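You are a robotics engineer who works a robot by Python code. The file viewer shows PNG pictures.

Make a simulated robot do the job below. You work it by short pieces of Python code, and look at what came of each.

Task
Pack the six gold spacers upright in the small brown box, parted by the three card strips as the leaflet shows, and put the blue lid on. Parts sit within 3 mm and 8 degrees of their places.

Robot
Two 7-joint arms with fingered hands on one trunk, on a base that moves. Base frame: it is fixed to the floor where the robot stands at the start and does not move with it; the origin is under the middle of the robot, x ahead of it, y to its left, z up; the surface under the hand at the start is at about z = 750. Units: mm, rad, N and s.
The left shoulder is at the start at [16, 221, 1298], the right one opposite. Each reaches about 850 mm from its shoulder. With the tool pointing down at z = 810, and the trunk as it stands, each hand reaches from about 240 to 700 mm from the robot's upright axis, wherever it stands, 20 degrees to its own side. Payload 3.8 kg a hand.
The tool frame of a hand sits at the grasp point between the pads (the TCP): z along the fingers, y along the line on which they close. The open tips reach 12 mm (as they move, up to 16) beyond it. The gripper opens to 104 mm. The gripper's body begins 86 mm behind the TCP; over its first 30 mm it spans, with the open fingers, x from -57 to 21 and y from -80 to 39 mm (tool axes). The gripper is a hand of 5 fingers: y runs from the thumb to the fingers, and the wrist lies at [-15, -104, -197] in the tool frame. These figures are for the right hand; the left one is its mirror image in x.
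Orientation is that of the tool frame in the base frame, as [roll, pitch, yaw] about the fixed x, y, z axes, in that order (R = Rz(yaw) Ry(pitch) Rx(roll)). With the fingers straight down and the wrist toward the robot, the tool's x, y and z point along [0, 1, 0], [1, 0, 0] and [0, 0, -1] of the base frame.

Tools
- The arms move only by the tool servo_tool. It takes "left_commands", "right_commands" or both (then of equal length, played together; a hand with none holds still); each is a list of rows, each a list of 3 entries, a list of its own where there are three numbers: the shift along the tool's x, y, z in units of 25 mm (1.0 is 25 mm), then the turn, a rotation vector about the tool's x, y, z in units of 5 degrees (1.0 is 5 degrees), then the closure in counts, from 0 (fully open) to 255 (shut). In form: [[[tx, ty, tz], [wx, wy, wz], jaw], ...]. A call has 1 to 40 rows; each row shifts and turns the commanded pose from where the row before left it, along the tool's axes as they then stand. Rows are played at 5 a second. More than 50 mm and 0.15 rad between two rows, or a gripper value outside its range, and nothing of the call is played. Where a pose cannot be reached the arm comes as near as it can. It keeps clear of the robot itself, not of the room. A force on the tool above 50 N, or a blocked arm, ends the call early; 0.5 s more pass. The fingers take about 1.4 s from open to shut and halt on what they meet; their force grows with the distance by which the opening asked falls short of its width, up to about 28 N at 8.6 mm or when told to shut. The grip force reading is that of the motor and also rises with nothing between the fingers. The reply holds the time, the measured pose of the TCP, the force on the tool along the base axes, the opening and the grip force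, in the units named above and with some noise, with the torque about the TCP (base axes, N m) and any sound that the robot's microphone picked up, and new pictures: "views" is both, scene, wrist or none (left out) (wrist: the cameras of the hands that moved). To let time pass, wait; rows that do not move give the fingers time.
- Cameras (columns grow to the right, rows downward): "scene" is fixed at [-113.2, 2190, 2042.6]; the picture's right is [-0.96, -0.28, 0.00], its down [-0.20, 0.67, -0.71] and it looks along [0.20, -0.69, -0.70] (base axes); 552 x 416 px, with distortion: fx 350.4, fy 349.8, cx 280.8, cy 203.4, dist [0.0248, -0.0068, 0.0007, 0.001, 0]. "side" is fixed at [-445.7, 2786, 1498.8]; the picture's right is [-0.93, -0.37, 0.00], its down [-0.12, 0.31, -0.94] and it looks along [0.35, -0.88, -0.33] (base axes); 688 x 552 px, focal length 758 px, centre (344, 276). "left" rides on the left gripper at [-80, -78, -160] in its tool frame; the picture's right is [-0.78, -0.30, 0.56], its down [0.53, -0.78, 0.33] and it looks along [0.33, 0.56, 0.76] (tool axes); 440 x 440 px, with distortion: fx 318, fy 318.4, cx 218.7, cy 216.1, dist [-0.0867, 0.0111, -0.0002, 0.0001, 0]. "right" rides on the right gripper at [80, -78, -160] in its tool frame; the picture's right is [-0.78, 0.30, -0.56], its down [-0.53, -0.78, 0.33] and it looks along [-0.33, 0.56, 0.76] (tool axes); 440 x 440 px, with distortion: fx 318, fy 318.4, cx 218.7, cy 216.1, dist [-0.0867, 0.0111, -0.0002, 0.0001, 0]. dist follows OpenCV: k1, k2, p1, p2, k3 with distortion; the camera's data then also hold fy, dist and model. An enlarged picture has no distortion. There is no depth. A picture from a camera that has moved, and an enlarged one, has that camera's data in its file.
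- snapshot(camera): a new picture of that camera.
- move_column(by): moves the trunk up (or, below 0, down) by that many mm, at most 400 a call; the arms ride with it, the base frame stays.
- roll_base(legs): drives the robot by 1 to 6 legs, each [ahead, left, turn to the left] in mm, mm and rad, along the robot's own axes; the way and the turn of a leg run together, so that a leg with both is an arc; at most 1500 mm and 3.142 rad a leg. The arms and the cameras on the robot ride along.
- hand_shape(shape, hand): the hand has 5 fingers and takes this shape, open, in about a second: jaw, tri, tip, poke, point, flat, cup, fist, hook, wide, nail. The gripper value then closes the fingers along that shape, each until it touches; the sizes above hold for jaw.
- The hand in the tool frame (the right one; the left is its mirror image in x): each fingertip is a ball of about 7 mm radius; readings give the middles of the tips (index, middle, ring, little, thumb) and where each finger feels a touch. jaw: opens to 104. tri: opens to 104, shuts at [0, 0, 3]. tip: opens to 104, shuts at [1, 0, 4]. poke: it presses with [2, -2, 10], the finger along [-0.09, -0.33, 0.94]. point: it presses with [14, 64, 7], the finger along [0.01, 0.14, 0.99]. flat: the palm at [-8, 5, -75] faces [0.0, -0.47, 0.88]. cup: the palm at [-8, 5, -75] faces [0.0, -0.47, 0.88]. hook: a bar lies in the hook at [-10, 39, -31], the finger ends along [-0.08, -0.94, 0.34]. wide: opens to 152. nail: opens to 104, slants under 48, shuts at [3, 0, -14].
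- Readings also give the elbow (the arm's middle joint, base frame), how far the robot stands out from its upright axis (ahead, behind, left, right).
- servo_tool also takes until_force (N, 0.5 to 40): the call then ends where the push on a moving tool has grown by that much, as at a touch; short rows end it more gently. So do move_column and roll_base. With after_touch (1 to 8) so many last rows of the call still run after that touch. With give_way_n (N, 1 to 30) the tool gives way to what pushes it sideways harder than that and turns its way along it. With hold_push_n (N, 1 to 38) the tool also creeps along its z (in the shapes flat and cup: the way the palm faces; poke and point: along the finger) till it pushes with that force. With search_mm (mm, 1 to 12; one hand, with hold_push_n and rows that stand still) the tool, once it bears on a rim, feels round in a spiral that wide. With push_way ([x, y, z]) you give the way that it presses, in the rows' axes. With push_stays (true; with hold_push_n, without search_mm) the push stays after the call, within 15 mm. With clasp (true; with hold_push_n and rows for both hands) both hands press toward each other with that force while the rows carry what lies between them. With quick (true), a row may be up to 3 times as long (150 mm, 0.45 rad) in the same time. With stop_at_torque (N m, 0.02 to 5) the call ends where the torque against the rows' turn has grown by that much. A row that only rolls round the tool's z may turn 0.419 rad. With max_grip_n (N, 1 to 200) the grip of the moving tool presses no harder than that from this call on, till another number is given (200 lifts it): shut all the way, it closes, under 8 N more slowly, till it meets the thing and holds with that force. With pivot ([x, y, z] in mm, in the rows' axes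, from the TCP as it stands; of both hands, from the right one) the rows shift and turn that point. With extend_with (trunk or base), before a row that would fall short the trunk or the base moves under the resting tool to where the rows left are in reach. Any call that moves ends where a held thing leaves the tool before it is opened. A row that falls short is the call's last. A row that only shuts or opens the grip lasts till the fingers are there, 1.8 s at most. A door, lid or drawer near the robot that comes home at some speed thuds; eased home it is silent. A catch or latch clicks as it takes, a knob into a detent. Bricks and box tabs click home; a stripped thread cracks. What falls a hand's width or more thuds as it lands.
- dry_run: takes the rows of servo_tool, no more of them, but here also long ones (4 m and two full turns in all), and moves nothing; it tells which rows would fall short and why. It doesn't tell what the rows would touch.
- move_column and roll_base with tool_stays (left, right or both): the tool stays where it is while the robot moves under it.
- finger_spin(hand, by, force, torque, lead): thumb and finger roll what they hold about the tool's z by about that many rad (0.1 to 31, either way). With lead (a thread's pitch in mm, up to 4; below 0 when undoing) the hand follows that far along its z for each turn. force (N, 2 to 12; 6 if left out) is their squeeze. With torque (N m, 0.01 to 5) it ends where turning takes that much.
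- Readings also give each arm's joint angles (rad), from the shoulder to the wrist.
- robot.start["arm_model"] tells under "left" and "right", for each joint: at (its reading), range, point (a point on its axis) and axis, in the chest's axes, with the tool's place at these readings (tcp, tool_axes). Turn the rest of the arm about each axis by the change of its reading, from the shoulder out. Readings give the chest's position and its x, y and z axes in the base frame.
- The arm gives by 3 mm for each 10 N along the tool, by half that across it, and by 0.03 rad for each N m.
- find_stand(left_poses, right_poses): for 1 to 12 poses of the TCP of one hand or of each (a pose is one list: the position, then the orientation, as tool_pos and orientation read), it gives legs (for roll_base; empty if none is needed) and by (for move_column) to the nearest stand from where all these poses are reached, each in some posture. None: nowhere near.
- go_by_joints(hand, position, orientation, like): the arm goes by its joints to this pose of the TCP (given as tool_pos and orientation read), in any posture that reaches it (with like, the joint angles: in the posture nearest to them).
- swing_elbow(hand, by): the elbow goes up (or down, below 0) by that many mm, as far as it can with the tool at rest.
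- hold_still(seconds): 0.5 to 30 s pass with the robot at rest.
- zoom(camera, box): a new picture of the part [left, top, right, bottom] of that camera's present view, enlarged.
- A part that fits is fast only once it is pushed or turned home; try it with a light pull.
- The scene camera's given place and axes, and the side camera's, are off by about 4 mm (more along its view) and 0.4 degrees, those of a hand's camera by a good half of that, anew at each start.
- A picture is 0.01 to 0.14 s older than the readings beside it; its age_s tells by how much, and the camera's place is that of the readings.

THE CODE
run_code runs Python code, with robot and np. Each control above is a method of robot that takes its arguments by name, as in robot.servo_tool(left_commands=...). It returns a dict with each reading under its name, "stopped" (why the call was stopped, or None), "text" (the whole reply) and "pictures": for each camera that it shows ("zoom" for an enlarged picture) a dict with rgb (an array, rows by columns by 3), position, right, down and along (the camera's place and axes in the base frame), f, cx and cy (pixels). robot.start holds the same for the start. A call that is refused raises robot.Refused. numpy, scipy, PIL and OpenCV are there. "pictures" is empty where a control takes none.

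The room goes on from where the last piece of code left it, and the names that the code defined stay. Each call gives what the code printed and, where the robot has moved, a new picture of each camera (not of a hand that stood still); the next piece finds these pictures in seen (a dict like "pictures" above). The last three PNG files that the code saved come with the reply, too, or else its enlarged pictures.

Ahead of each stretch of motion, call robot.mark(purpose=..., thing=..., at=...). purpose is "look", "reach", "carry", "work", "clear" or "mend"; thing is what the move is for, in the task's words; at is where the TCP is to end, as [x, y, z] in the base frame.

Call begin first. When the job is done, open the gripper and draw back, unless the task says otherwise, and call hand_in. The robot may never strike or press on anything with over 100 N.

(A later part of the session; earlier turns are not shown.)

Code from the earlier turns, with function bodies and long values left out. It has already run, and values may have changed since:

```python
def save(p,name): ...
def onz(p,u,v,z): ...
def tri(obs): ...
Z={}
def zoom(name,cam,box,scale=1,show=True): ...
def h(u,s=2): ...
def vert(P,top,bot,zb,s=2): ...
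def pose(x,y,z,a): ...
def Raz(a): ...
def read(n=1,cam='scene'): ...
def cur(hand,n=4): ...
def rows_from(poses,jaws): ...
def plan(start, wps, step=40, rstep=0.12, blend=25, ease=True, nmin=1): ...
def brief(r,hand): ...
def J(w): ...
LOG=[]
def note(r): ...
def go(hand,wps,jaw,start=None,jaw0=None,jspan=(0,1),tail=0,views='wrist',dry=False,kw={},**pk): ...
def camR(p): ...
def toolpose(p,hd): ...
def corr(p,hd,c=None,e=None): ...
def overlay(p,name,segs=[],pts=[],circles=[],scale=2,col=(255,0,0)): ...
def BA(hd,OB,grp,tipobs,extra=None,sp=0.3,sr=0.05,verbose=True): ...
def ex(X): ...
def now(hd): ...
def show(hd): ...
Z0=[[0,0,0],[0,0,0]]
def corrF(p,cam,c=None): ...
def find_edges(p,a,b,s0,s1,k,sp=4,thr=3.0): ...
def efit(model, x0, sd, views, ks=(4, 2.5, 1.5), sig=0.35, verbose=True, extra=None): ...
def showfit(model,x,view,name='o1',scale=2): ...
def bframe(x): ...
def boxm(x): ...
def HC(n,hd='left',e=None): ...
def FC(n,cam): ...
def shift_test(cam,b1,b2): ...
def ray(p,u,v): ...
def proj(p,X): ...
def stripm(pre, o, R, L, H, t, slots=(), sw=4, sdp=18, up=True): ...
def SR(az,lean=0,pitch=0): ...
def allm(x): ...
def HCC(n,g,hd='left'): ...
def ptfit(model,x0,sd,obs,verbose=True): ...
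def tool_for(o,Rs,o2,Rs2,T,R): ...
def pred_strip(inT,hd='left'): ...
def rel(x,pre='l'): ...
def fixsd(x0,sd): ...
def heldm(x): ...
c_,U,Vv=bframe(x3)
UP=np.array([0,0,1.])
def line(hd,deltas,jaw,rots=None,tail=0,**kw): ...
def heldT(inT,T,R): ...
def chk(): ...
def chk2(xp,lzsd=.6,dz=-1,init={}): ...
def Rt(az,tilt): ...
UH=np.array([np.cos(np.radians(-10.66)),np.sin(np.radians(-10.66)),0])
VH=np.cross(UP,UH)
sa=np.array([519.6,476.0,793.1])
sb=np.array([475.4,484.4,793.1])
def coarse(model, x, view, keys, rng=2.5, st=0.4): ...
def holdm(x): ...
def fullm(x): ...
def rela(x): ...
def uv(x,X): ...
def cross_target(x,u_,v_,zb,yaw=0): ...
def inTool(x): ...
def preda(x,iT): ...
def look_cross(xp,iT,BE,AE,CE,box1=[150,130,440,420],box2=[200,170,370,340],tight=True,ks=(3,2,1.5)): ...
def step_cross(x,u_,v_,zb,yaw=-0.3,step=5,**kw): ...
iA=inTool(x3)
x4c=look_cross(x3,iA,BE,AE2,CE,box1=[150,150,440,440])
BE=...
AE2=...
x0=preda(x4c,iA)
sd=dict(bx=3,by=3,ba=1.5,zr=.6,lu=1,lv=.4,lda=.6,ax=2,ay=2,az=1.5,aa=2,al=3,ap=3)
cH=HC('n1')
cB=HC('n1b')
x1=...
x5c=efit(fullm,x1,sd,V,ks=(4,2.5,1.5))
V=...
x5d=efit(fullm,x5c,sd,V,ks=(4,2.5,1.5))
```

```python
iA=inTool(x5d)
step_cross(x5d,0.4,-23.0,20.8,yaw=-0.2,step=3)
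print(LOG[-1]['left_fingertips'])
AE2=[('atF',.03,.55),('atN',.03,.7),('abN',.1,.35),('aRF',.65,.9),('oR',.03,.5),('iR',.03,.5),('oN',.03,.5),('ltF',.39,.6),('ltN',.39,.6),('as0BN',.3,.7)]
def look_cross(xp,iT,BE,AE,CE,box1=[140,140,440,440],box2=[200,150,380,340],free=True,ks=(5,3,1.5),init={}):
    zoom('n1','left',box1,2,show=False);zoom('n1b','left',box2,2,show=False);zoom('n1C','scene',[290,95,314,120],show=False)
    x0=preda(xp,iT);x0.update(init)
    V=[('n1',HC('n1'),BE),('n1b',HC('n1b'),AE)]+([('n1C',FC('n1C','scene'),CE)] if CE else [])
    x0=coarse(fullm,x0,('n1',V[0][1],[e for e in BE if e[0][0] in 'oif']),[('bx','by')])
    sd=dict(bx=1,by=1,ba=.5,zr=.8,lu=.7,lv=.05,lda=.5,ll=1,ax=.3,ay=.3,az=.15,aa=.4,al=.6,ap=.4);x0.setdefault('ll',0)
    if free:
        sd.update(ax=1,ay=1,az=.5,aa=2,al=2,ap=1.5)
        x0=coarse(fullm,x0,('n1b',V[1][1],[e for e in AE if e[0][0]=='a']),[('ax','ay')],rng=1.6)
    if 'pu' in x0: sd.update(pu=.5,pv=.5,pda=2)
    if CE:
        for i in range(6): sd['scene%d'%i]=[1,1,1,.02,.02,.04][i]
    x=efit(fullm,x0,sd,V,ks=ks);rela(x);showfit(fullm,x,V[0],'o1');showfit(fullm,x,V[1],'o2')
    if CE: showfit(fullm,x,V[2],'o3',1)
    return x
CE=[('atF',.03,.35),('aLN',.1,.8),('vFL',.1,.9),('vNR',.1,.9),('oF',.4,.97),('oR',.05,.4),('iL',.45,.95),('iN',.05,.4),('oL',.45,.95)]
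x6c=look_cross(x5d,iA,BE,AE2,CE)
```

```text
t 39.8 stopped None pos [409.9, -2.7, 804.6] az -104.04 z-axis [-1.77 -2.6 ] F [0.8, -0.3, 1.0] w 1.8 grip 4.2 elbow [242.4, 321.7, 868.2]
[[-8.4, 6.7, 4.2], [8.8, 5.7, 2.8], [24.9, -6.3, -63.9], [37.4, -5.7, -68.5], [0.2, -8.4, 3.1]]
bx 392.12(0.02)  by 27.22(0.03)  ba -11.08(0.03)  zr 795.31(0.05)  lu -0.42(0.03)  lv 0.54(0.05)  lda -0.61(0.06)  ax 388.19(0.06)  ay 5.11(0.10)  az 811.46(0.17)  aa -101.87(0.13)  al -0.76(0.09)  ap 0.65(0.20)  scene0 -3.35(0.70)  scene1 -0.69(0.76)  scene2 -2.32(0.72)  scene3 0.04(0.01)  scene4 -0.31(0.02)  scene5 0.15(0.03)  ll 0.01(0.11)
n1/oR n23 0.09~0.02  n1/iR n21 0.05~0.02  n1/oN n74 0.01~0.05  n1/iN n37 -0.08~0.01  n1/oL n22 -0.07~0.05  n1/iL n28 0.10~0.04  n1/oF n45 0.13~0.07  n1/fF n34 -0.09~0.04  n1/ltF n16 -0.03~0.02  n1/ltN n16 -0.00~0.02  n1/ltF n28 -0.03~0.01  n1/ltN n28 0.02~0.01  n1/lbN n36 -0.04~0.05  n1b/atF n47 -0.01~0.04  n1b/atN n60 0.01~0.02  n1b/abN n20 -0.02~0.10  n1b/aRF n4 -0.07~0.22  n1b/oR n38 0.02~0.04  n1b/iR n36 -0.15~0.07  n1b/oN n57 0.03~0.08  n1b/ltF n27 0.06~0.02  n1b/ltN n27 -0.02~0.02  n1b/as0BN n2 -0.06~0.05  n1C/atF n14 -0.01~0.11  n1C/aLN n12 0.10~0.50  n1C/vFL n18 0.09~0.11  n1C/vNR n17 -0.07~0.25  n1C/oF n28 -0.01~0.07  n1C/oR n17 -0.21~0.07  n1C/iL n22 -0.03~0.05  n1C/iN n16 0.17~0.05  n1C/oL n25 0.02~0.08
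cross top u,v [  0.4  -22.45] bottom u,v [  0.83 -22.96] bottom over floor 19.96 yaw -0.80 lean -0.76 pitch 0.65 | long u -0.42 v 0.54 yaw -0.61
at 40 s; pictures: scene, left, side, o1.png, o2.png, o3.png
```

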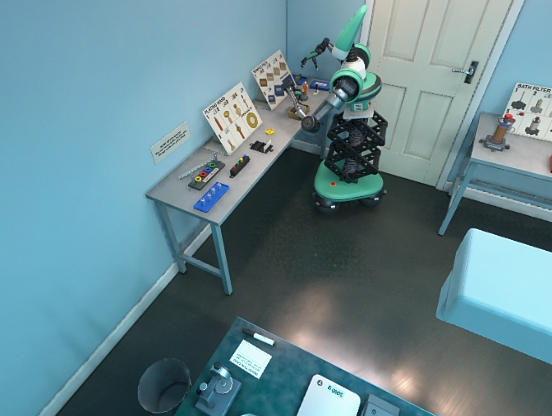

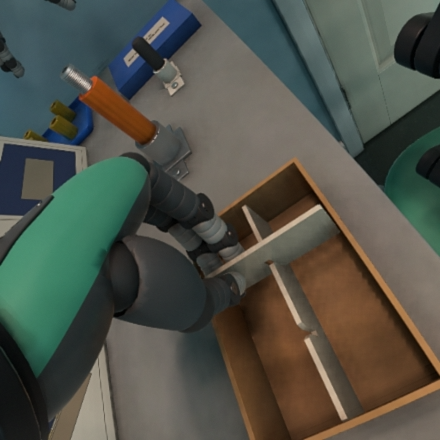

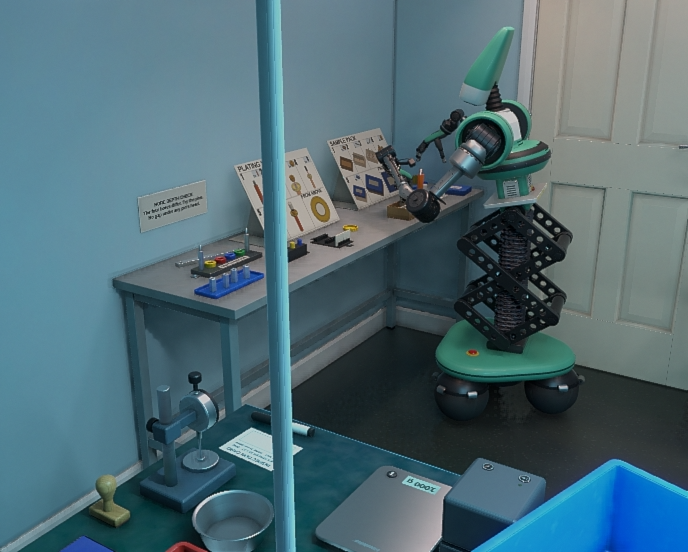

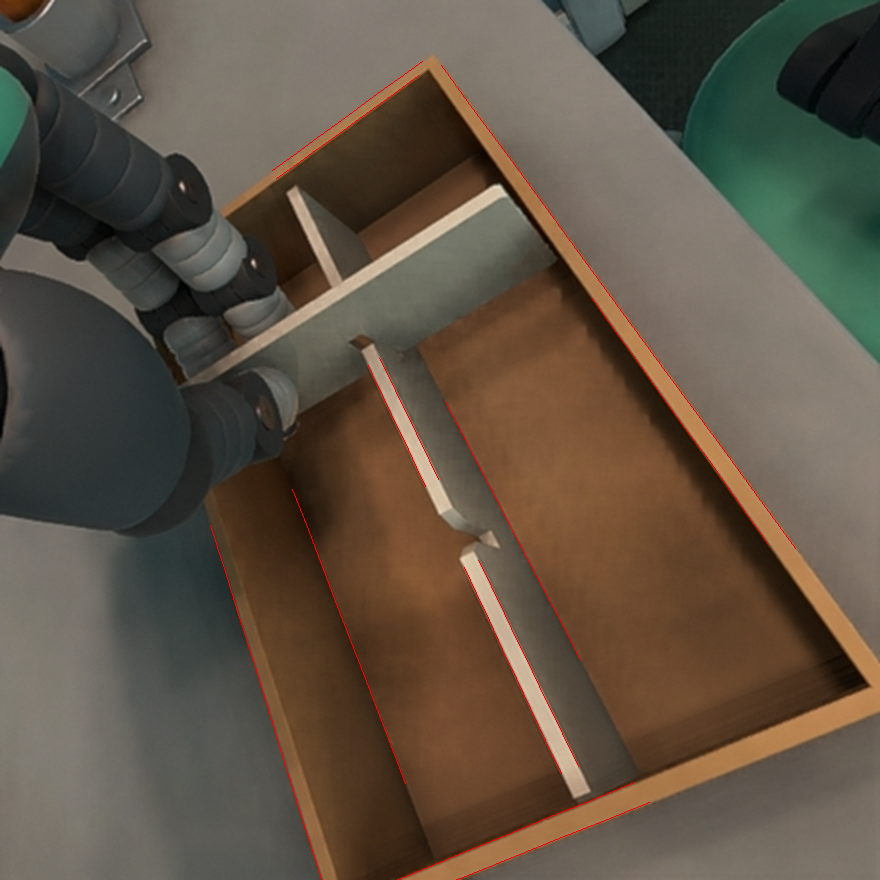

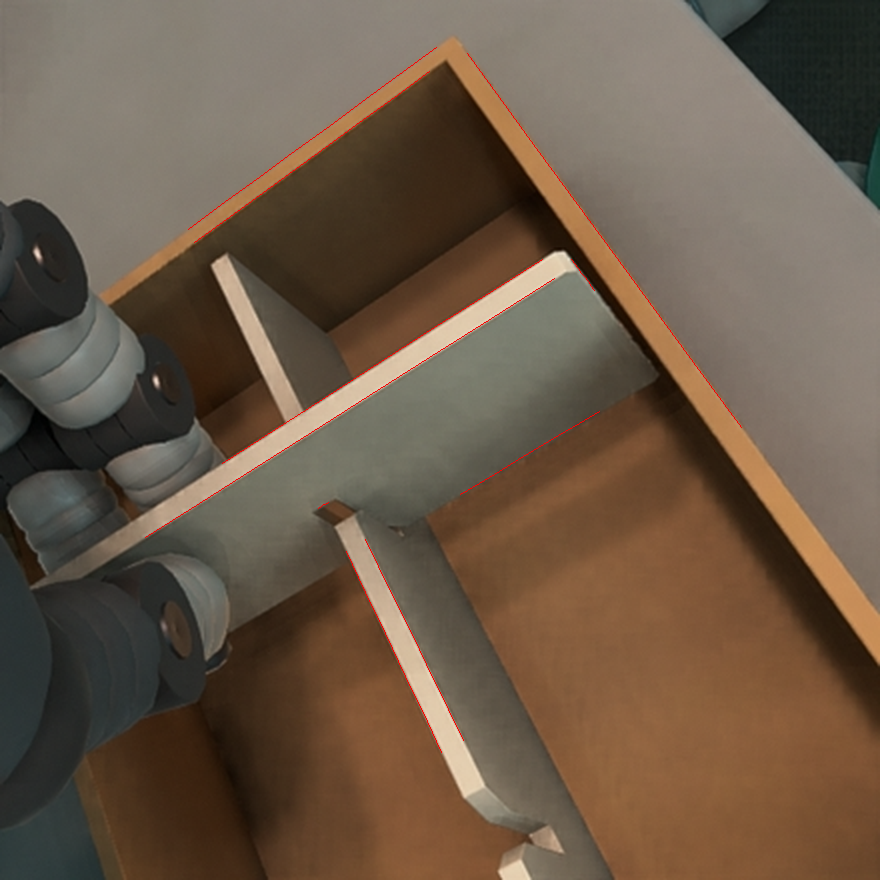

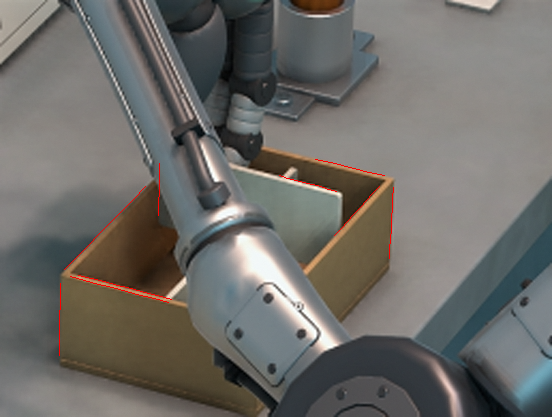

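```python
iA=inTool(x6c)
r=line('left',[-UP*1.5-Vv*0.15,-UP*2.5-Vv*0.15]+[-UP*3.2]*4+[-UP*1.6,-UP*0.8],255,until_force=2.5,tail=1);print(r['left_fingertips'],r.get('left_touch'))
BE=[('oR',.03,.5),('iR',.03,.5),('oN',.03,.75),('iN',.03,.75),('oF',.55,.9),('iF',.55,.9),('fF',.45,.9),('ltF',.39,.6),('ltN',.39,.6),('ltF',.72,.97),('ltN',.72,.97),('lbN',.4,.85)]
AE2=[('atF',.03,.55),('atN',.03,.45),('abN',.15,.35),('oR',.03,.5),('iR',.03,.5),('oN',.03,.5),('iN',.03,.5),('ltF',.39,.6),('ltN',.39,.6),('atR',.3,.7)]
x7c=look_cross(x6c,iA,BE,AE2,None,box1=[120,120,440,440],box2=[190,130,390,340])
```

```text
t 41.8 stopped None pos [409.4, -3.8, 785.9] az -104.05 z-axis [-1.64 -2.52] F [0.0, -0.3, 0.5] w 0.4 grip 4.8 elbow [234.1, 321.7, 868.7]
left now [410.36  -2.21 785.28] az -103.98 zaxis [-1.7  -2.54]
[[-8.4, 6.7, 4.2], [7.6, 6.3, 3.5], [24.9, -6.3, -63.9], [37.4, -5.7, -68.5], [0.2, -8.4, 3.1]] [[-8.4, 0.6, 2.3], [7.3, 1.2, 4.0], None, None, [-0.3, -1.8, 3.1]]
bx 392.55(0.02)  by 27.11(0.12)  ba -10.85(0.05)  zr 796.62(0.11)  lu 0.10(0.03)  lv 0.54(0.05)  lda -0.70(0.06)  ax 388.42(0.09)  ay 4.02(0.28)  az 793.90(0.47)  aa -102.17(0.74)  al 0.37(0.16)  ap 0.66(1.28)  ll 0.08(0.11)
n1/oR n23 0.05~0.02  n1/iR n21 0.06~0.02  n1/oN n61 0.12~0.05  n1/iN n58 -0.01~0.02  n1/oF n36 -0.07~0.07  n1/iF n34 0.12~0.06  n1/fF n36 -0.32~0.07  n1/ltF n16 0.02~0.01  n1/ltN n16 0.10~0.02  n1/ltF n29 -0.01~0.01  n1/ltN n29 0.03~0.02  n1/lbN n36 0.01~0.06  n1b/atF n42 -0.04~0.02  n1b/atN n35 0.02~0.03  n1b/abN n14 0.02~0.13  n1b/oR n37 0.01~0.02  n1b/iR n35 -0.08~0.05  n1b/oN n54 0.02~0.10  n1b/iN n52 -0.03~0.04  n1b/ltF n26 -0.02~0.01  n1b/ltN n26 -0.07~0.01  n1b/atR n2 0.01~0.18
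cross top u,v [  0.29 -23.45] bottom u,v [  0.74 -23.21] bottom over floor 1.08 yaw -1.32 lean 0.37 pitch 0.66 | long u 0.10 v 0.54 yaw -0.70
at 42 s; pictures: scene, left, side, o1.png, o2.png
```

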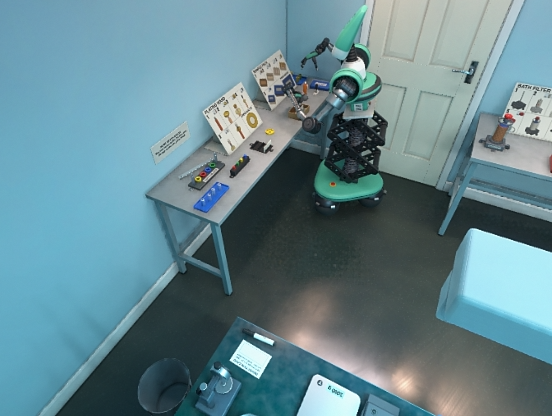

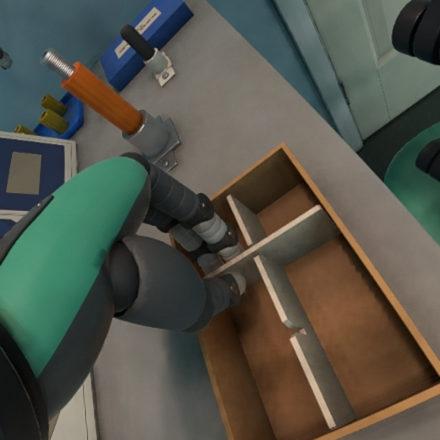

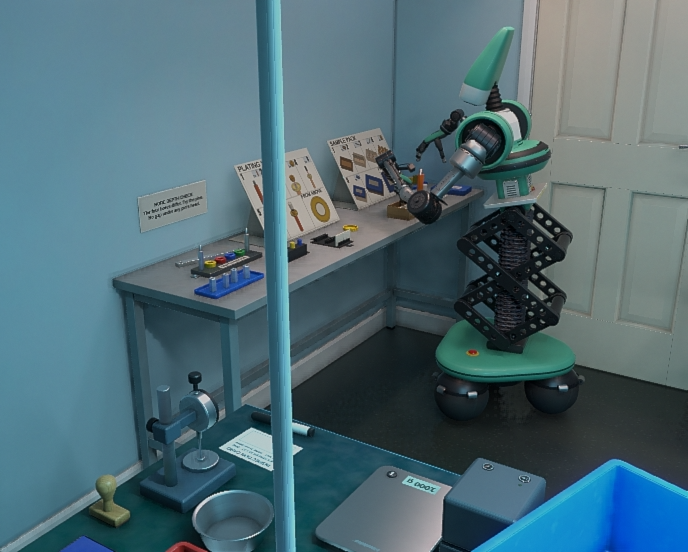

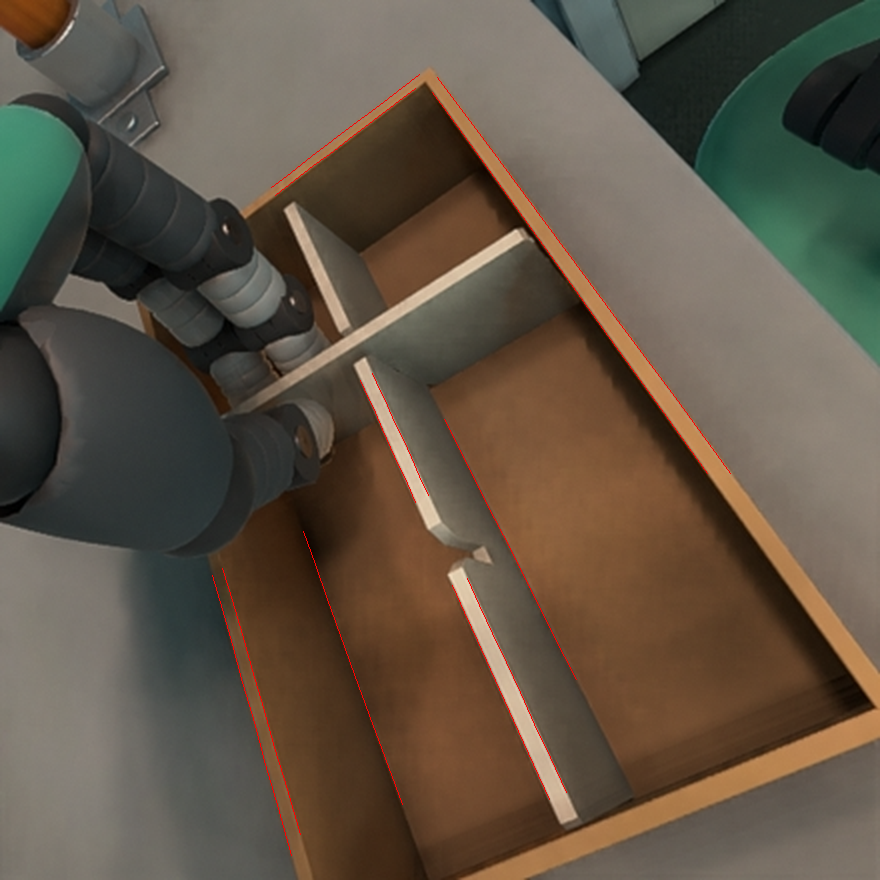

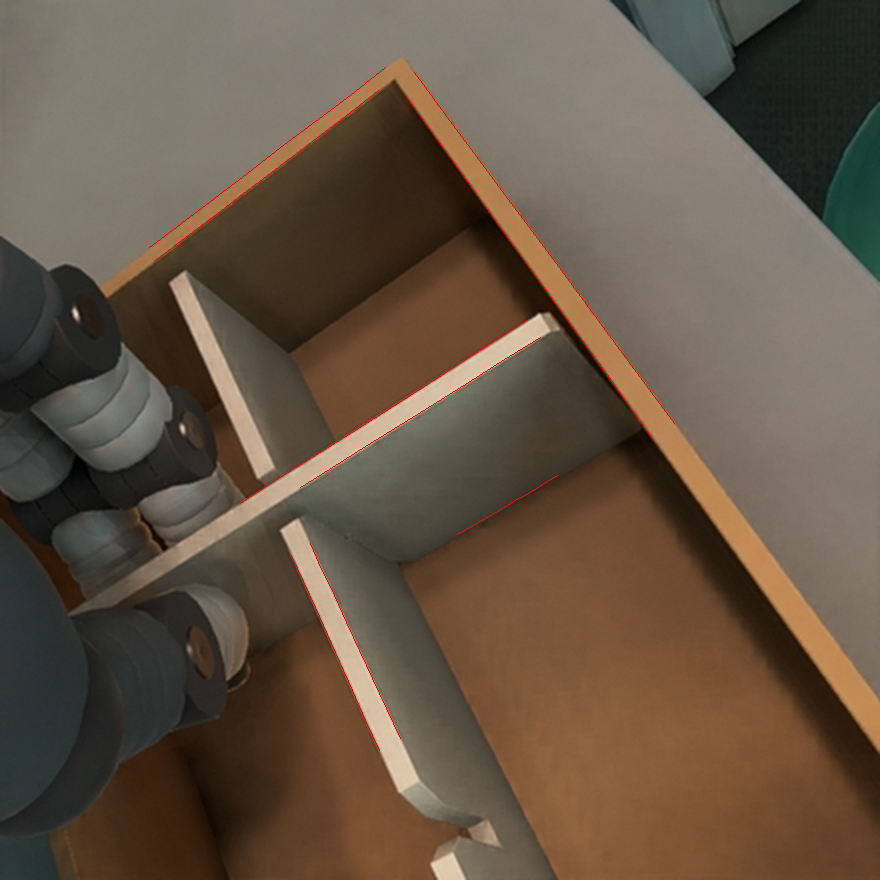

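```python
r=line('left',[-UP*0.9+Vv*0.45,[0,0,0]],255,rots=[[0,0,0.7]])
robot.mark(purpose='clear',thing='first short card strip',at=[410,-2,850])
r=line('left',[[0,0,0]]*4,[J(6.5),J(10),J(13),J(13)]);print(r['left_fingertips'],r.get('left_touch'))
x8c=look_cross(x7c,iA,BE,AE2,None,box1=[120,120,440,440],box2=[190,130,390,340])
```

```text
t 42.5 stopped None pos [410.0, -2.1, 785.4] az -103.35 z-axis [-1.76 -2.68] F [0.1, 0.1, -0.1] w 0.4 grip 3.8 elbow [236.1, 323.7, 864.1]
left now [410.2   -0.78 785.17] az -103.15 zaxis [-1.85 -2.66]
t 44.5 stopped None pos [410.0, -2.0, 785.2] az -103.35 z-axis [-1.79 -2.55] F [-0.6, -0.6, -0.6] w 12.1 grip 0.0 elbow [236.1, 323.7, 864.1]
left now [410.24  -0.76 785.  ] az -103.12 zaxis [-1.85 -2.63]
[[-7.7, 13.4, 3.8], [7.8, 14.1, 3.7], [24.8, -7.2, -55.5], [36.7, -9.0, -62.3], [0.4, -13.7, 3.0]] None
bx 392.65(0.02)  by 27.63(0.12)  ba -10.69(0.05)  zr 796.73(0.11)  lu 0.02(0.03)  lv 0.54(0.05)  lda -0.73(0.06)  ax 387.51(0.08)  ay 5.52(0.28)  az 793.73(0.47)  aa -102.39(0.73)  al -0.25(0.15)  ap 0.94(1.27)  ll -0.08(0.11)
n1/oR n23 0.05~0.04  n1/iR n21 0.06~0.02  n1/oN n61 0.05~0.08  n1/iN n58 -0.01~0.04  n1/oF n34 0.01~0.04  n1/iF n32 0.15~0.10  n1/fF n36 -0.28~0.08  n1/ltF n16 0.02~0.02  n1/ltN n16 0.11~0.02  n1/ltF n29 -0.01~0.01  n1/ltN n29 0.02~0.02  n1/lbN n36 0.00~0.05  n1b/atF n42 -0.01~0.02  n1b/atN n35 0.01~0.01  n1b/abN n14 -0.01~0.05  n1b/oR n37 0.02~0.03  n1b/iR n34 -0.10~0.04  n1b/oN n54 -0.03~0.07  n1b/iN n52 0.01~0.05  n1b/ltF n26 -0.01~0.02  n1b/ltN n26 -0.06~0.03  n1b/atR n2 0.00~0.08
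cross top u,v [ -0.96 -22.67] bottom u,v [ -0.34 -22.86] bottom over floor 0.81 yaw -1.71 lean -0.25 pitch 0.94 | long u 0.02 v 0.54 yaw -0.73
at 45 s; pictures: scene, left, side, o1.png, o2.png
```

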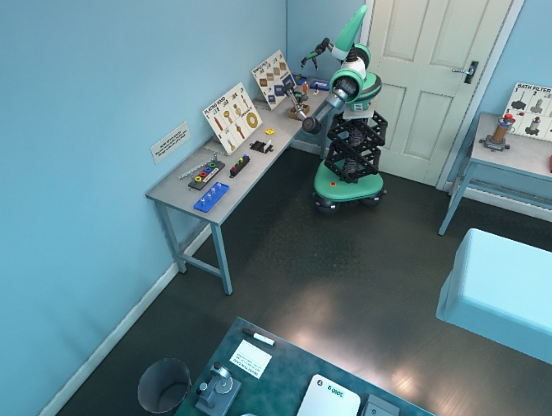

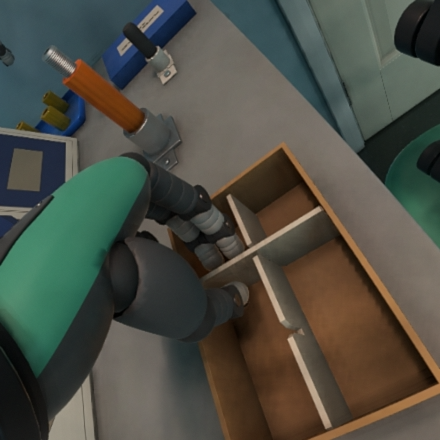

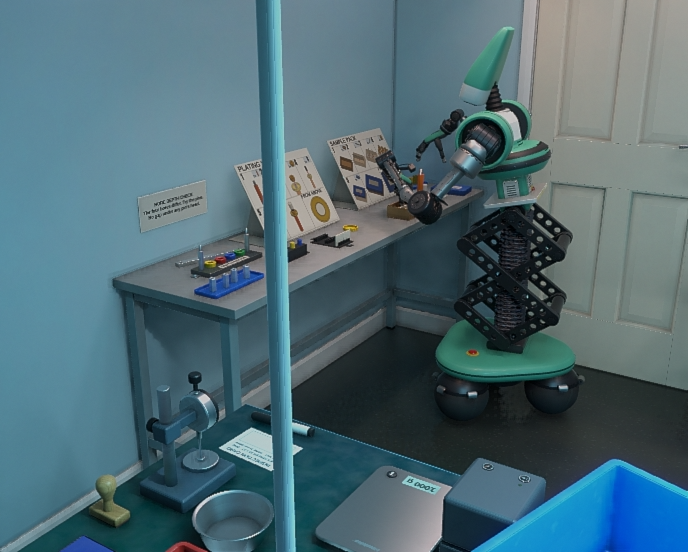

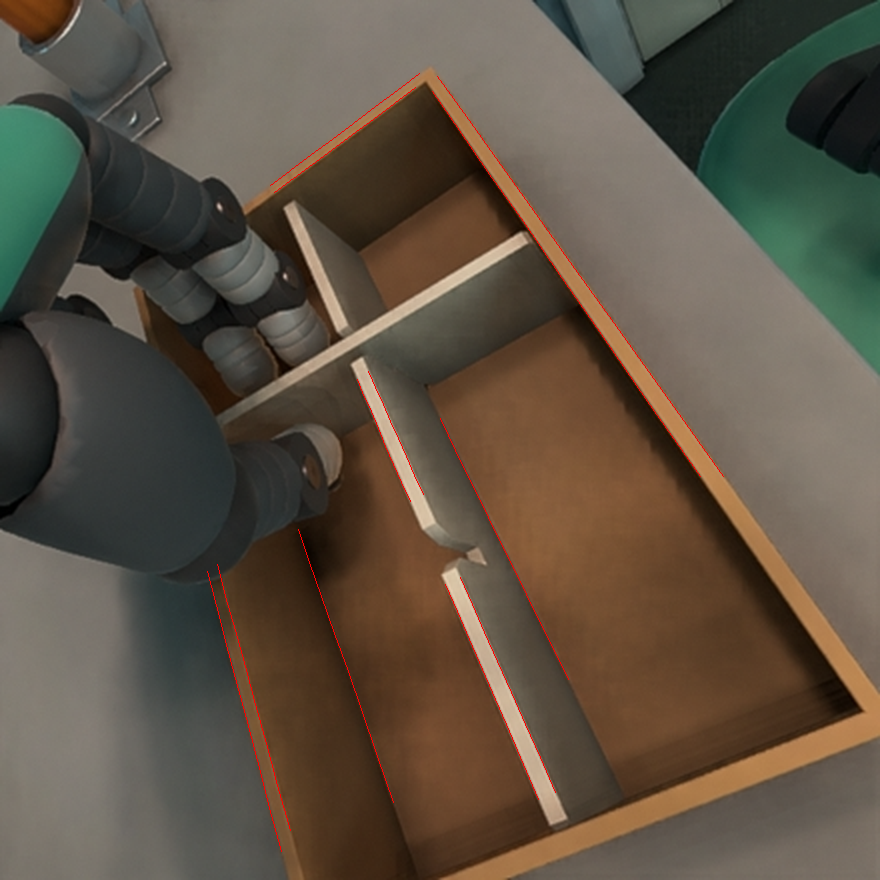

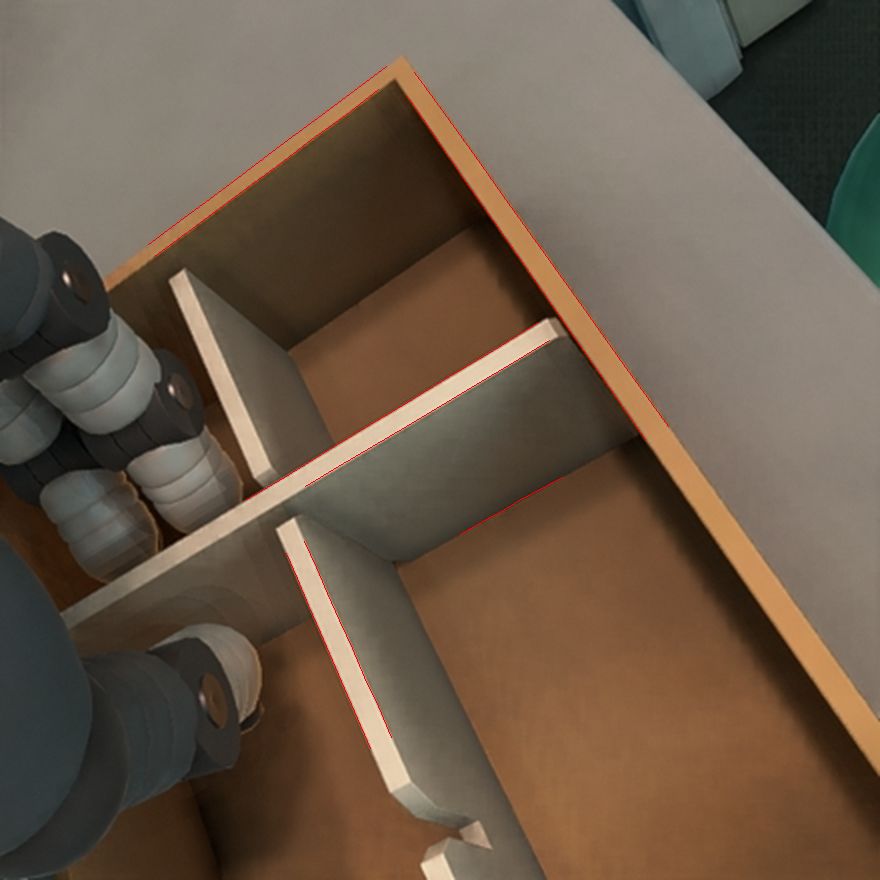

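```python
g=sb+VH*23.3-UP*8.0-UH*0.5
robot.mark(purpose='reach',thing='second short card strip',at=g.round(1).tolist())
T,R=now('left')
p1=[(T,R),(T+UP*6,R),(T+UP*18,R),(T+UP*34,R)]
p2=plan(p1[-1],[(T+UP*70,R),(np.array([480,230,856.]),Rt(-56,4)),(g+UP*62,Rt(-10.66,4)),(g+UP*24,Rt(-10.66,4))],step=45,rstep=0.145,blend=40)
poses=p1+p2[1:];rows=rows_from(poses,[J(13)]*(len(poses)-1))
d=robot.dry_run(left_commands=rows);print(len(rows),d['text'])
if d['text'].startswith('every row'):
    r=note(robot.servo_tool(left_commands=rows,views='none'));brief(r,'left');show('left')
    zoom('k1','left',[190,170,400,380],2,show=False)
    zoom('k1C','scene',[285,95,315,122])
    x0=dict(ax=sa[0],ay=sa[1],bx=sb[0],by=sb[1],sz=793.1,sa=-10.66)
    V=[('k1',HC('k1'),[('btF',.03,.7),('btN',.03,.7),('bRF',.3,.9),('bbN',.02,.08)])]
    x0=coarse(holdm,x0,V[0],[('bx','by')])
    xh=efit(holdm,x0,dict(bx=1,by=1,sz=.3,sa=.2),V,ks=(3,2,1.5));showfit(holdm,xh,V[0])
    sb_=np.array([xh['bx'],xh['by'],xh['sz']]);T,R=now('left')
    g=sb_+VH*23.3-UP*8.0-UH*0.5;print(g,g-T)
```

```text
19 every row is in reach
left fingertips at the last pose, as now bent (base frame): [[492.0, 496.0, 808.0], [496.0, 511.0, 808.0], [475.0, 532.0, 866.0], [475.0, 544.0, 872.0], [467.0, 509.0, 807.0]]
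t 48.7 stopped None pos [478.8, 509.1, 808.5] az -10.82 z-axis [ 3.64 -0.64] F [-0.1, 0.1, -0.8] w 12.1 grip 0.0 elbow [66.5, 452.7, 902.5]
left now [480.26 509.84 809.35] az -10.67 zaxis [ 3.71 -0.7 ]
bx 476.99(0.15)  by 485.69(0.05)  sz 793.19(0.28)  sa -10.62(0.09)
k1/btF n48 -0.21~0.04  k1/btN n48 0.20~0.10  k1/bRF n8 -0.03~0.17  k1/bbN n4 0.07~0.04
[480.81 508.68 785.19] [  0.55  -1.16 -24.16]
at 49 s; pictures: scene, left, side, k1C.png, o1.png
```

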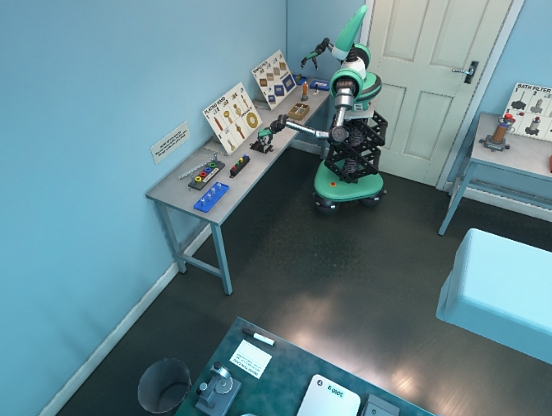

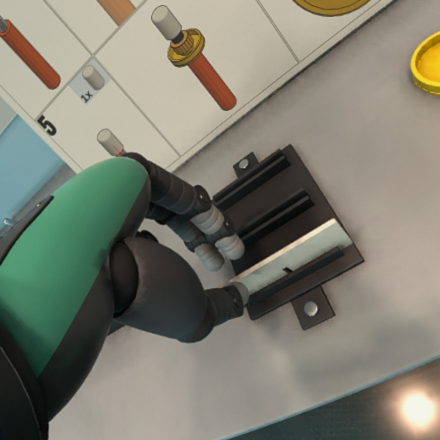

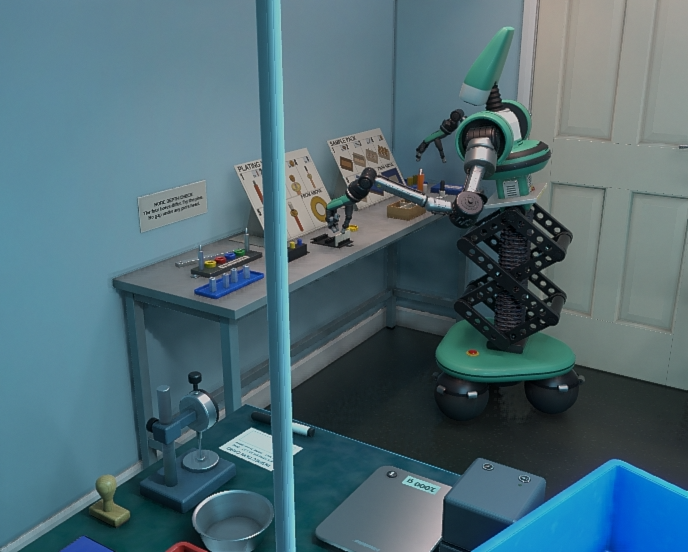

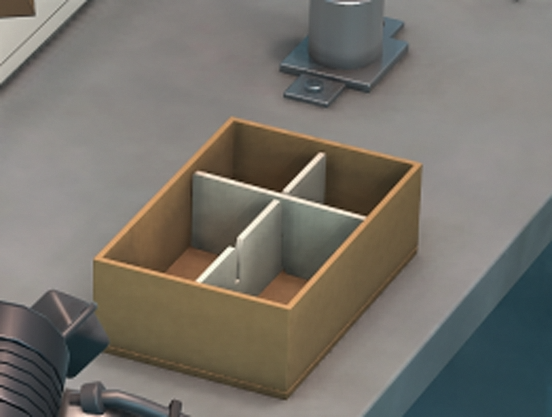

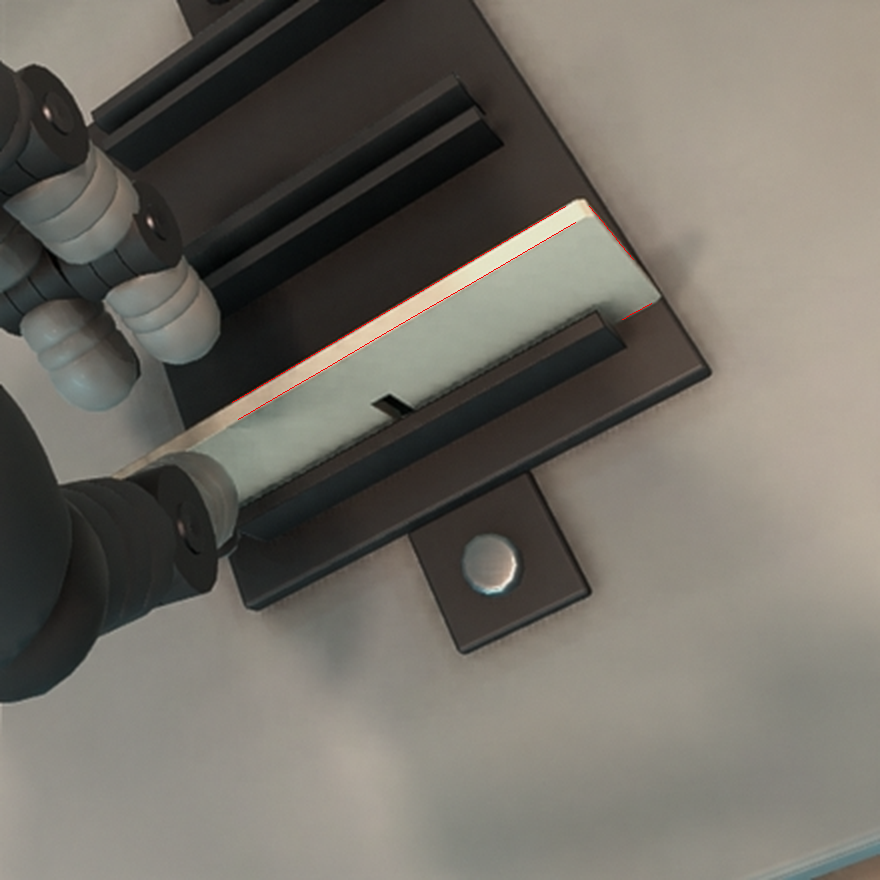

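```python
d=g-T
r=line('left',[d*np.array([.6,.6,.3]),d*np.array([.4,.4,.4]),d*np.array([0,0,.22]),d*np.array([0,0,.08]),[0,0,0]],J(13),until_force=4)
r=note(robot.servo_tool(left_commands=[Z0+[J(7)],Z0+[255],Z0+[255]],max_grip_n=6,views='none'));brief(r,'left');print(r['left_fingertips'],r.get('left_touch'))
tc=r.get('left_touch')
if tc and tc[4] is not None and tc[0] is not None and tc[1] is not None:
    pl=np.array([392.5,27.0,0])+U*23.0+Vv*(24.3)+UP*785
    robot.mark(purpose='carry',thing='second short card strip',at=pl.round(1).tolist())
    T,R=now('left')
    p1=[(T,R),(T+UP*5,R),(T+UP*15,R),(T+UP*30,R)]
    p2=plan(p1[-1],[(T+UP*72,R),(np.array([475,240,862.]),Rt(-58,4)),(pl+UP*80,Rt(-100.7,4)),(pl+UP*64,Rt(-100.7,4))],step=42,rstep=0.14,blend=40)
    poses=p1+p2[1:];rows=rows_from(poses,[255]*(len(poses)-1))
    d=robot.dry_run(left_commands=rows);print(len(rows),d['text'])
    if d['text'].startswith('every row'):
        r=note(robot.servo_tool(left_commands=rows,views='none'));brief(r,'left');show('left');print(r['left_fingertips'],r.get('left_touch'))
        zoom('m1','left',[140,120,420,400],2)
        zoom('m1b','left',[205,185,365,345],2)
        zoom('m1C','scene',[285,88,315,122])
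```

```text
t 50.1 stopped None pos [480.4, 505.3, 787.0] az -10.82 z-axis [ 3.64 -0.64] F [-0.6, -0.8, -0.4] w 12.1 grip 0.1 elbow [62.7, 445.1, 896.9]
left now [479.7  505.77 785.25] az -10.81 zaxis [ 3.7  -0.61]
t 52.0 stopped None pos [480.9, 506.1, 785.6] az -10.82 z-axis [ 3.64 -0.64] F [-0.7, 1.1, 0.4] w 0.1 grip 6.1 elbow [62.7, 445.1, 896.9]
[[-9.3, 6.9, 3.6], [9.3, 7.0, 3.8], [25.1, -7.1, -61.3], [36.2, -7.1, -66.8], [0.6, -7.2, 2.6]] [[-9.7, 2.0, 3.8], [9.0, 1.6, 2.8], None, None, [-0.5, -1.5, 4.3]]
18 every row is in reach
left fingertips at the last pose, as now bent (base frame): [[410.0, 42.0, 847.0], [427.0, 38.0, 847.0], [446.0, 54.0, 911.0], [457.0, 52.0, 917.0], [421.0, 54.0, 847.0]]
t 56.0 stopped None pos [418.4, 46.7, 850.9] az -100.88 z-axis [-0.84 -3.78] F [-0.1, 0.1, 0.6] w 0.4 grip 5.5 elbow [241.2, 359.7, 887.8]
left now [418.51  47.82 849.77] az -100.80 zaxis [-0.85 -3.8 ]
[[-9.3, 6.9, 3.6], [9.3, 7.0, 3.8], [25.0, -5.4, -65.8], [36.6, -6.4, -71.1], [0.6, -7.2, 2.6]] [[-9.2, 2.1, 4.2], [9.2, 2.1, 3.1], None, None, [-0.5, -1.4, 3.1]]
at 56 s; pictures: scene, left, side, m1.png, m1b.png, m1C.png
```

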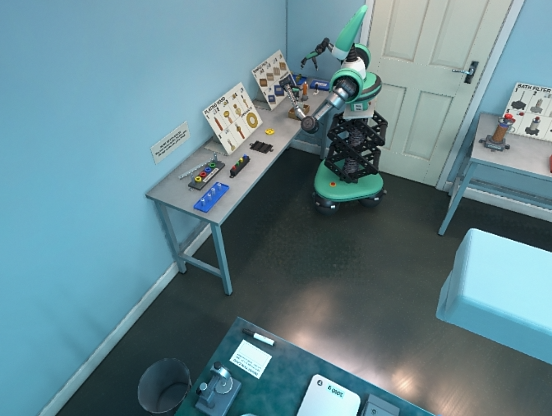

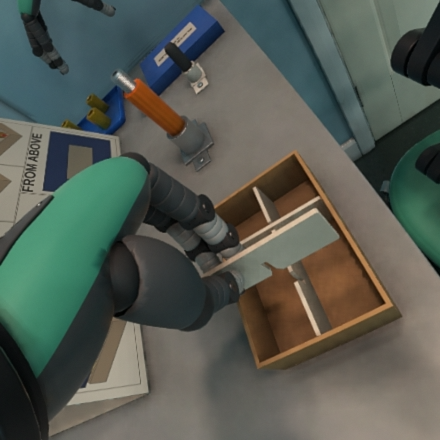

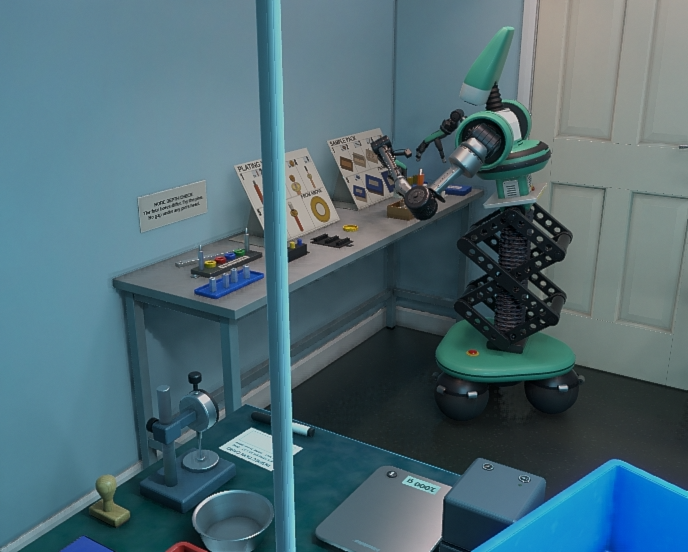

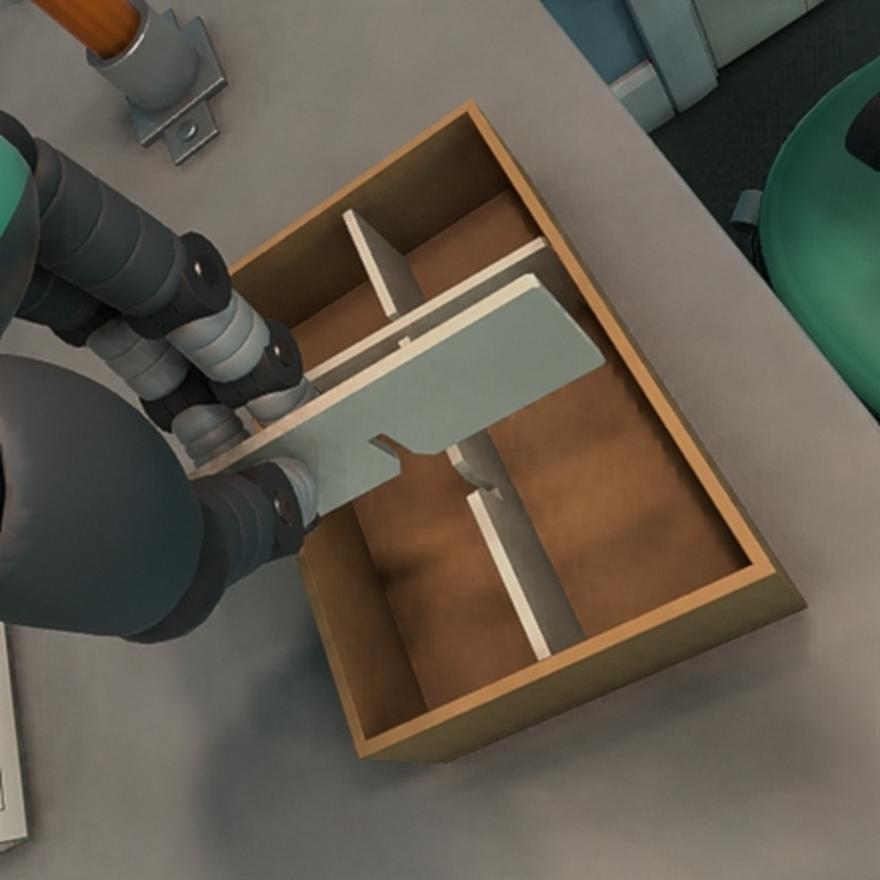

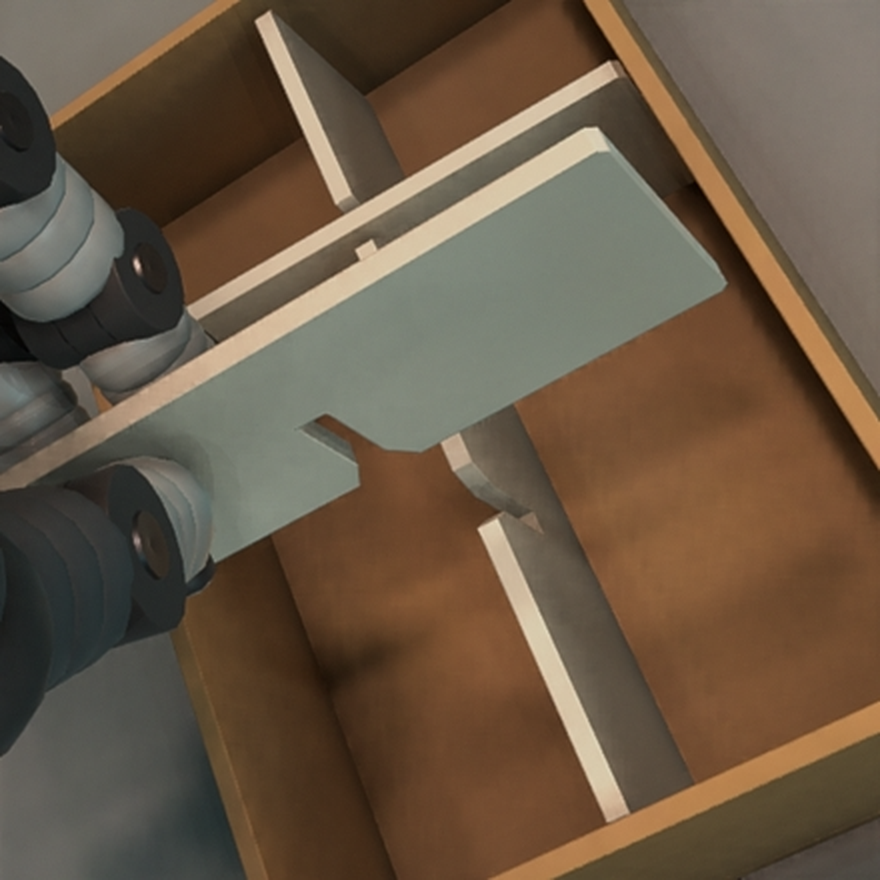

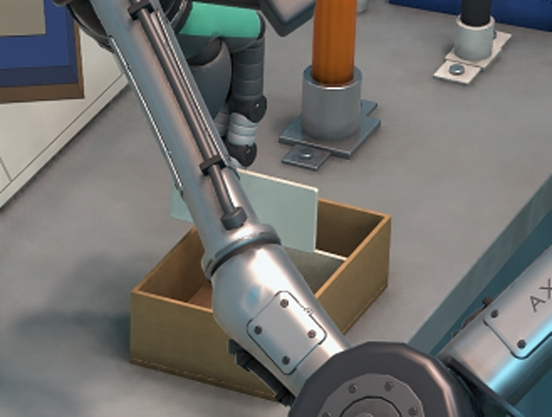

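```python
T,R=now('left');o=T+R.apply([-21,0,-8])
x0=dict(x8c,bx=392.5,by=27,ba=-10.75,zr=796.5,ax=o[0],ay=o[1],az=o[2],aa=-101,al=0,ap=0,pu=0,pv=-22.9,pda=-2,ll=0)
sd=dict(bx=1.5,by=1.5,ba=.3,zr=.8,lu=.5,lv=.7,lda=.4,ax=2,ay=2,az=1.5,aa=2,al=4,ap=2,pu=.7,pv=.5,pda=2)
for i in range(6): x0['scene%d'%i]=x6c['scene%d'%i];sd['scene%d'%i]=[1,1,1,.02,.02,.04][i]
cH=HC('m1');cB=HC('m1b');cC=FC('m1C','scene')
x1=ptfit(fullm,x0,sd,[(cH,'oN',0,472,99,2),(cH,'oN',1,776,571,2),(cH,'oL',1,360,757,2),(cB,'atN',0,613,149,2),(cB,'abN',0,728,285,2),(cB,'as0BN',0,325,413,2),(cB,'as0BN',1,299,428,2),(cB,'ltR',.5,264,14,2),(cB,'ptN',0,627,74,2),
(cC,'atN',0,317,192,1),(cC,'abN',0,315,253,1),(cC,'abN',1,171,218,1),(cC,'oR',0,391,214,1),(cC,'oL',1,131,291,1)])
BE=[('oR',.03,.85),('iR',.03,.85),('oN',.03,.97),('iN',.03,.97),('oL',.03,.97),('iL',.03,.97),('oF',.7,.97),('fF',.6,.85),('ltF',.03,.28),('ltN',.03,.28),('ltF',.72,.92),('ltN',.72,.92),('lbN',.6,.8)]
AE=[('atF',.03,.55),('atN',.03,.7),('abN',.03,.4),('abN',.58,.72),('aRF',.3,.9),('as0LN',.1,.6),('as0BN',.3,.7),('oN',.3,.7),('iN',.3,.7),('ltF',.72,.92),('ltN',.72,.92),('ltR',.3,.7),('ptF',.03,.45),('ptF',.55,.75),('ptN',.03,.75),('ptR',.3,.7)]
CE=[('atF',.03,.5),('aRN',.1,.9),('abN',.03,.2),('aLN',.1,.5),('vFL',.1,.9),('vNR',.1,.9),('oF',.55,.97),('oR',.03,.35),('iL',.55,.95),('iN',.05,.5),('oL',.55,.95)]
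V=[('m1',cH,BE),('m1b',cB,AE),('m1C',cC,CE)]
y2=efit(fullm,x1,sd,V,ks=(3,2,1.5));rela(y2)
showfit(fullm,y2,V[1],'o2');print(inTool(y2)[0])
zt=y2['zr']-3.8;P=corr(Z['m1b'],'left')
for q in [(453,471),(472,461),(478,529),(497,519),(337,205),(353,196),(355,248),(372,240)]: print(q,uv(y2,onz(P,h(q[0]),h(q[1]),zt)))
```

```text
{'bx': 392.71, 'by': 27.06, 'ba': -10.78, 'zr': 796.08, 'lu': -0.13, 'lv': 0.99, 'lda': -0.85, 'ax': 398.36, 'ay': 52.64, 'az': 858.7, 'aa': -101.87, 'al': 0.35, 'ap': 0.14, 'scene0': -3.12, 'scene1': -0.84, 'scene2': -1.92, 'scene3': 0.05, 'scene4': -0.32, 'scene5': 0.16, 'pu': -0.53, 'pv': -22.85, 'pda': -2.35} [-0.5 -0.5  0.2  0.1 -0.1  0.8 -0.9  0.1 -0.3 -0.3  1.8 -0.3  0.3  0.3 -0.4 -0.2 -0.3  0.1 -0.3 -0.5 -1.3  0.9  0.3 -1.5  1.2  0.9  0.1 -0. ]
bx 392.70(0.02)  by 27.07(0.05)  ba -10.84(0.04)  zr 796.21(0.10)  lu 0.06(0.04)  lv 1.20(0.12)  lda -0.71(0.06)  ax 398.45(0.04)  ay 52.44(0.09)  az 859.31(0.14)  aa -102.11(0.08)  al 1.50(0.06)  ap -0.46(0.13)  scene0 -3.42(0.69)  scene1 -0.90(0.81)  scene2 -1.60(0.72)  scene3 0.05(0.01)  scene4 -0.32(0.02)  scene5 0.20(0.03)  pu -0.86(0.08)  pv -23.10(0.06)  pda -2.23(0.09)
m1/oR n33 0.06~0.02  m1/iR n31 0.12~0.03  m1/oN n65 0.11~0.03  m1/iN n62 -0.11~0.03  m1/oL n53 -0.06~0.03  m1/iL n49 0.02~0.04  m1/oF n20 -0.10~0.06  m1/fF n14 -0.23~0.04  m1/ltF n12 -0.14~0.04  m1/ltN n12 0.10~0.01  m1/ltF n15 0.01~0.02  m1/ltN n15 0.08~0.01  m1/lbN n12 -0.03~0.06  m1b/atF n55 -0.01~0.07  m1b/atN n70 0.03~0.05  m1b/abN n35 -0.01~0.06  m1b/abN n11 0.05~0.06  m1b/aRF n14 -0.04~0.03  m1b/as0LN n5 0.07~0.05  m1b/as0BN n2 -0.19~0.16  m1b/oN n48 0.08~0.03  m1b/iN n46 -0.13~0.05  m1b/ltF n27 0.02~0.03  m1b/ltN n27 -0.04~0.01  m1b/ltR n2 0.01~0.01  m1b/ptF n32 -0.04~0.01  m1b/ptF n13 -0.06~0.01  m1b/ptN n53 0.11~0.03  m1b/ptR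 n2 -0.01~0.10  m1C/atF n17 0.15~0.05  m1C/aRN n12 0.35~0.12  m1C/abN n6 -0.12~0.03  m1C/aLN n6 0.11~0.08  m1C/vFL n14 -0.40~0.06  m1C/vNR n14 -0.06~0.19  m1C/oF n16 0.01~0.07  m1C/oR n12 -0.17~0.07  m1C/iL n15 -0.01~0.05  m1C/iN n16 0.13~0.03  m1C/oL n16 0.08~0.03
cross top u,v [ 0.87 26.  ] bottom u,v [ 0.59 27.  ] bottom over floor 66.91 yaw -1.27 lean 1.50 pitch -0.46 | long u 0.06 v 1.20 yaw -0.71
[-20.6   -0.12  -9.53]
(453, 471) [ 1.74 19.81 38.  ]
(472, 461) [-1.25 19.87 38.  ]
(478, 529) [ 1.91 28.66 38.  ]
(497, 519) [-1.01 28.68 38.  ]
(337, 205) [  1.03 -26.85  38.  ]
(353, 196) [ -1.82 -26.68  38.  ]
(355, 248) [  1.26 -18.63  38.  ]
(372, 240) [ -1.62 -18.25  38.  ]
at 56 s; pictures: o2.png
```

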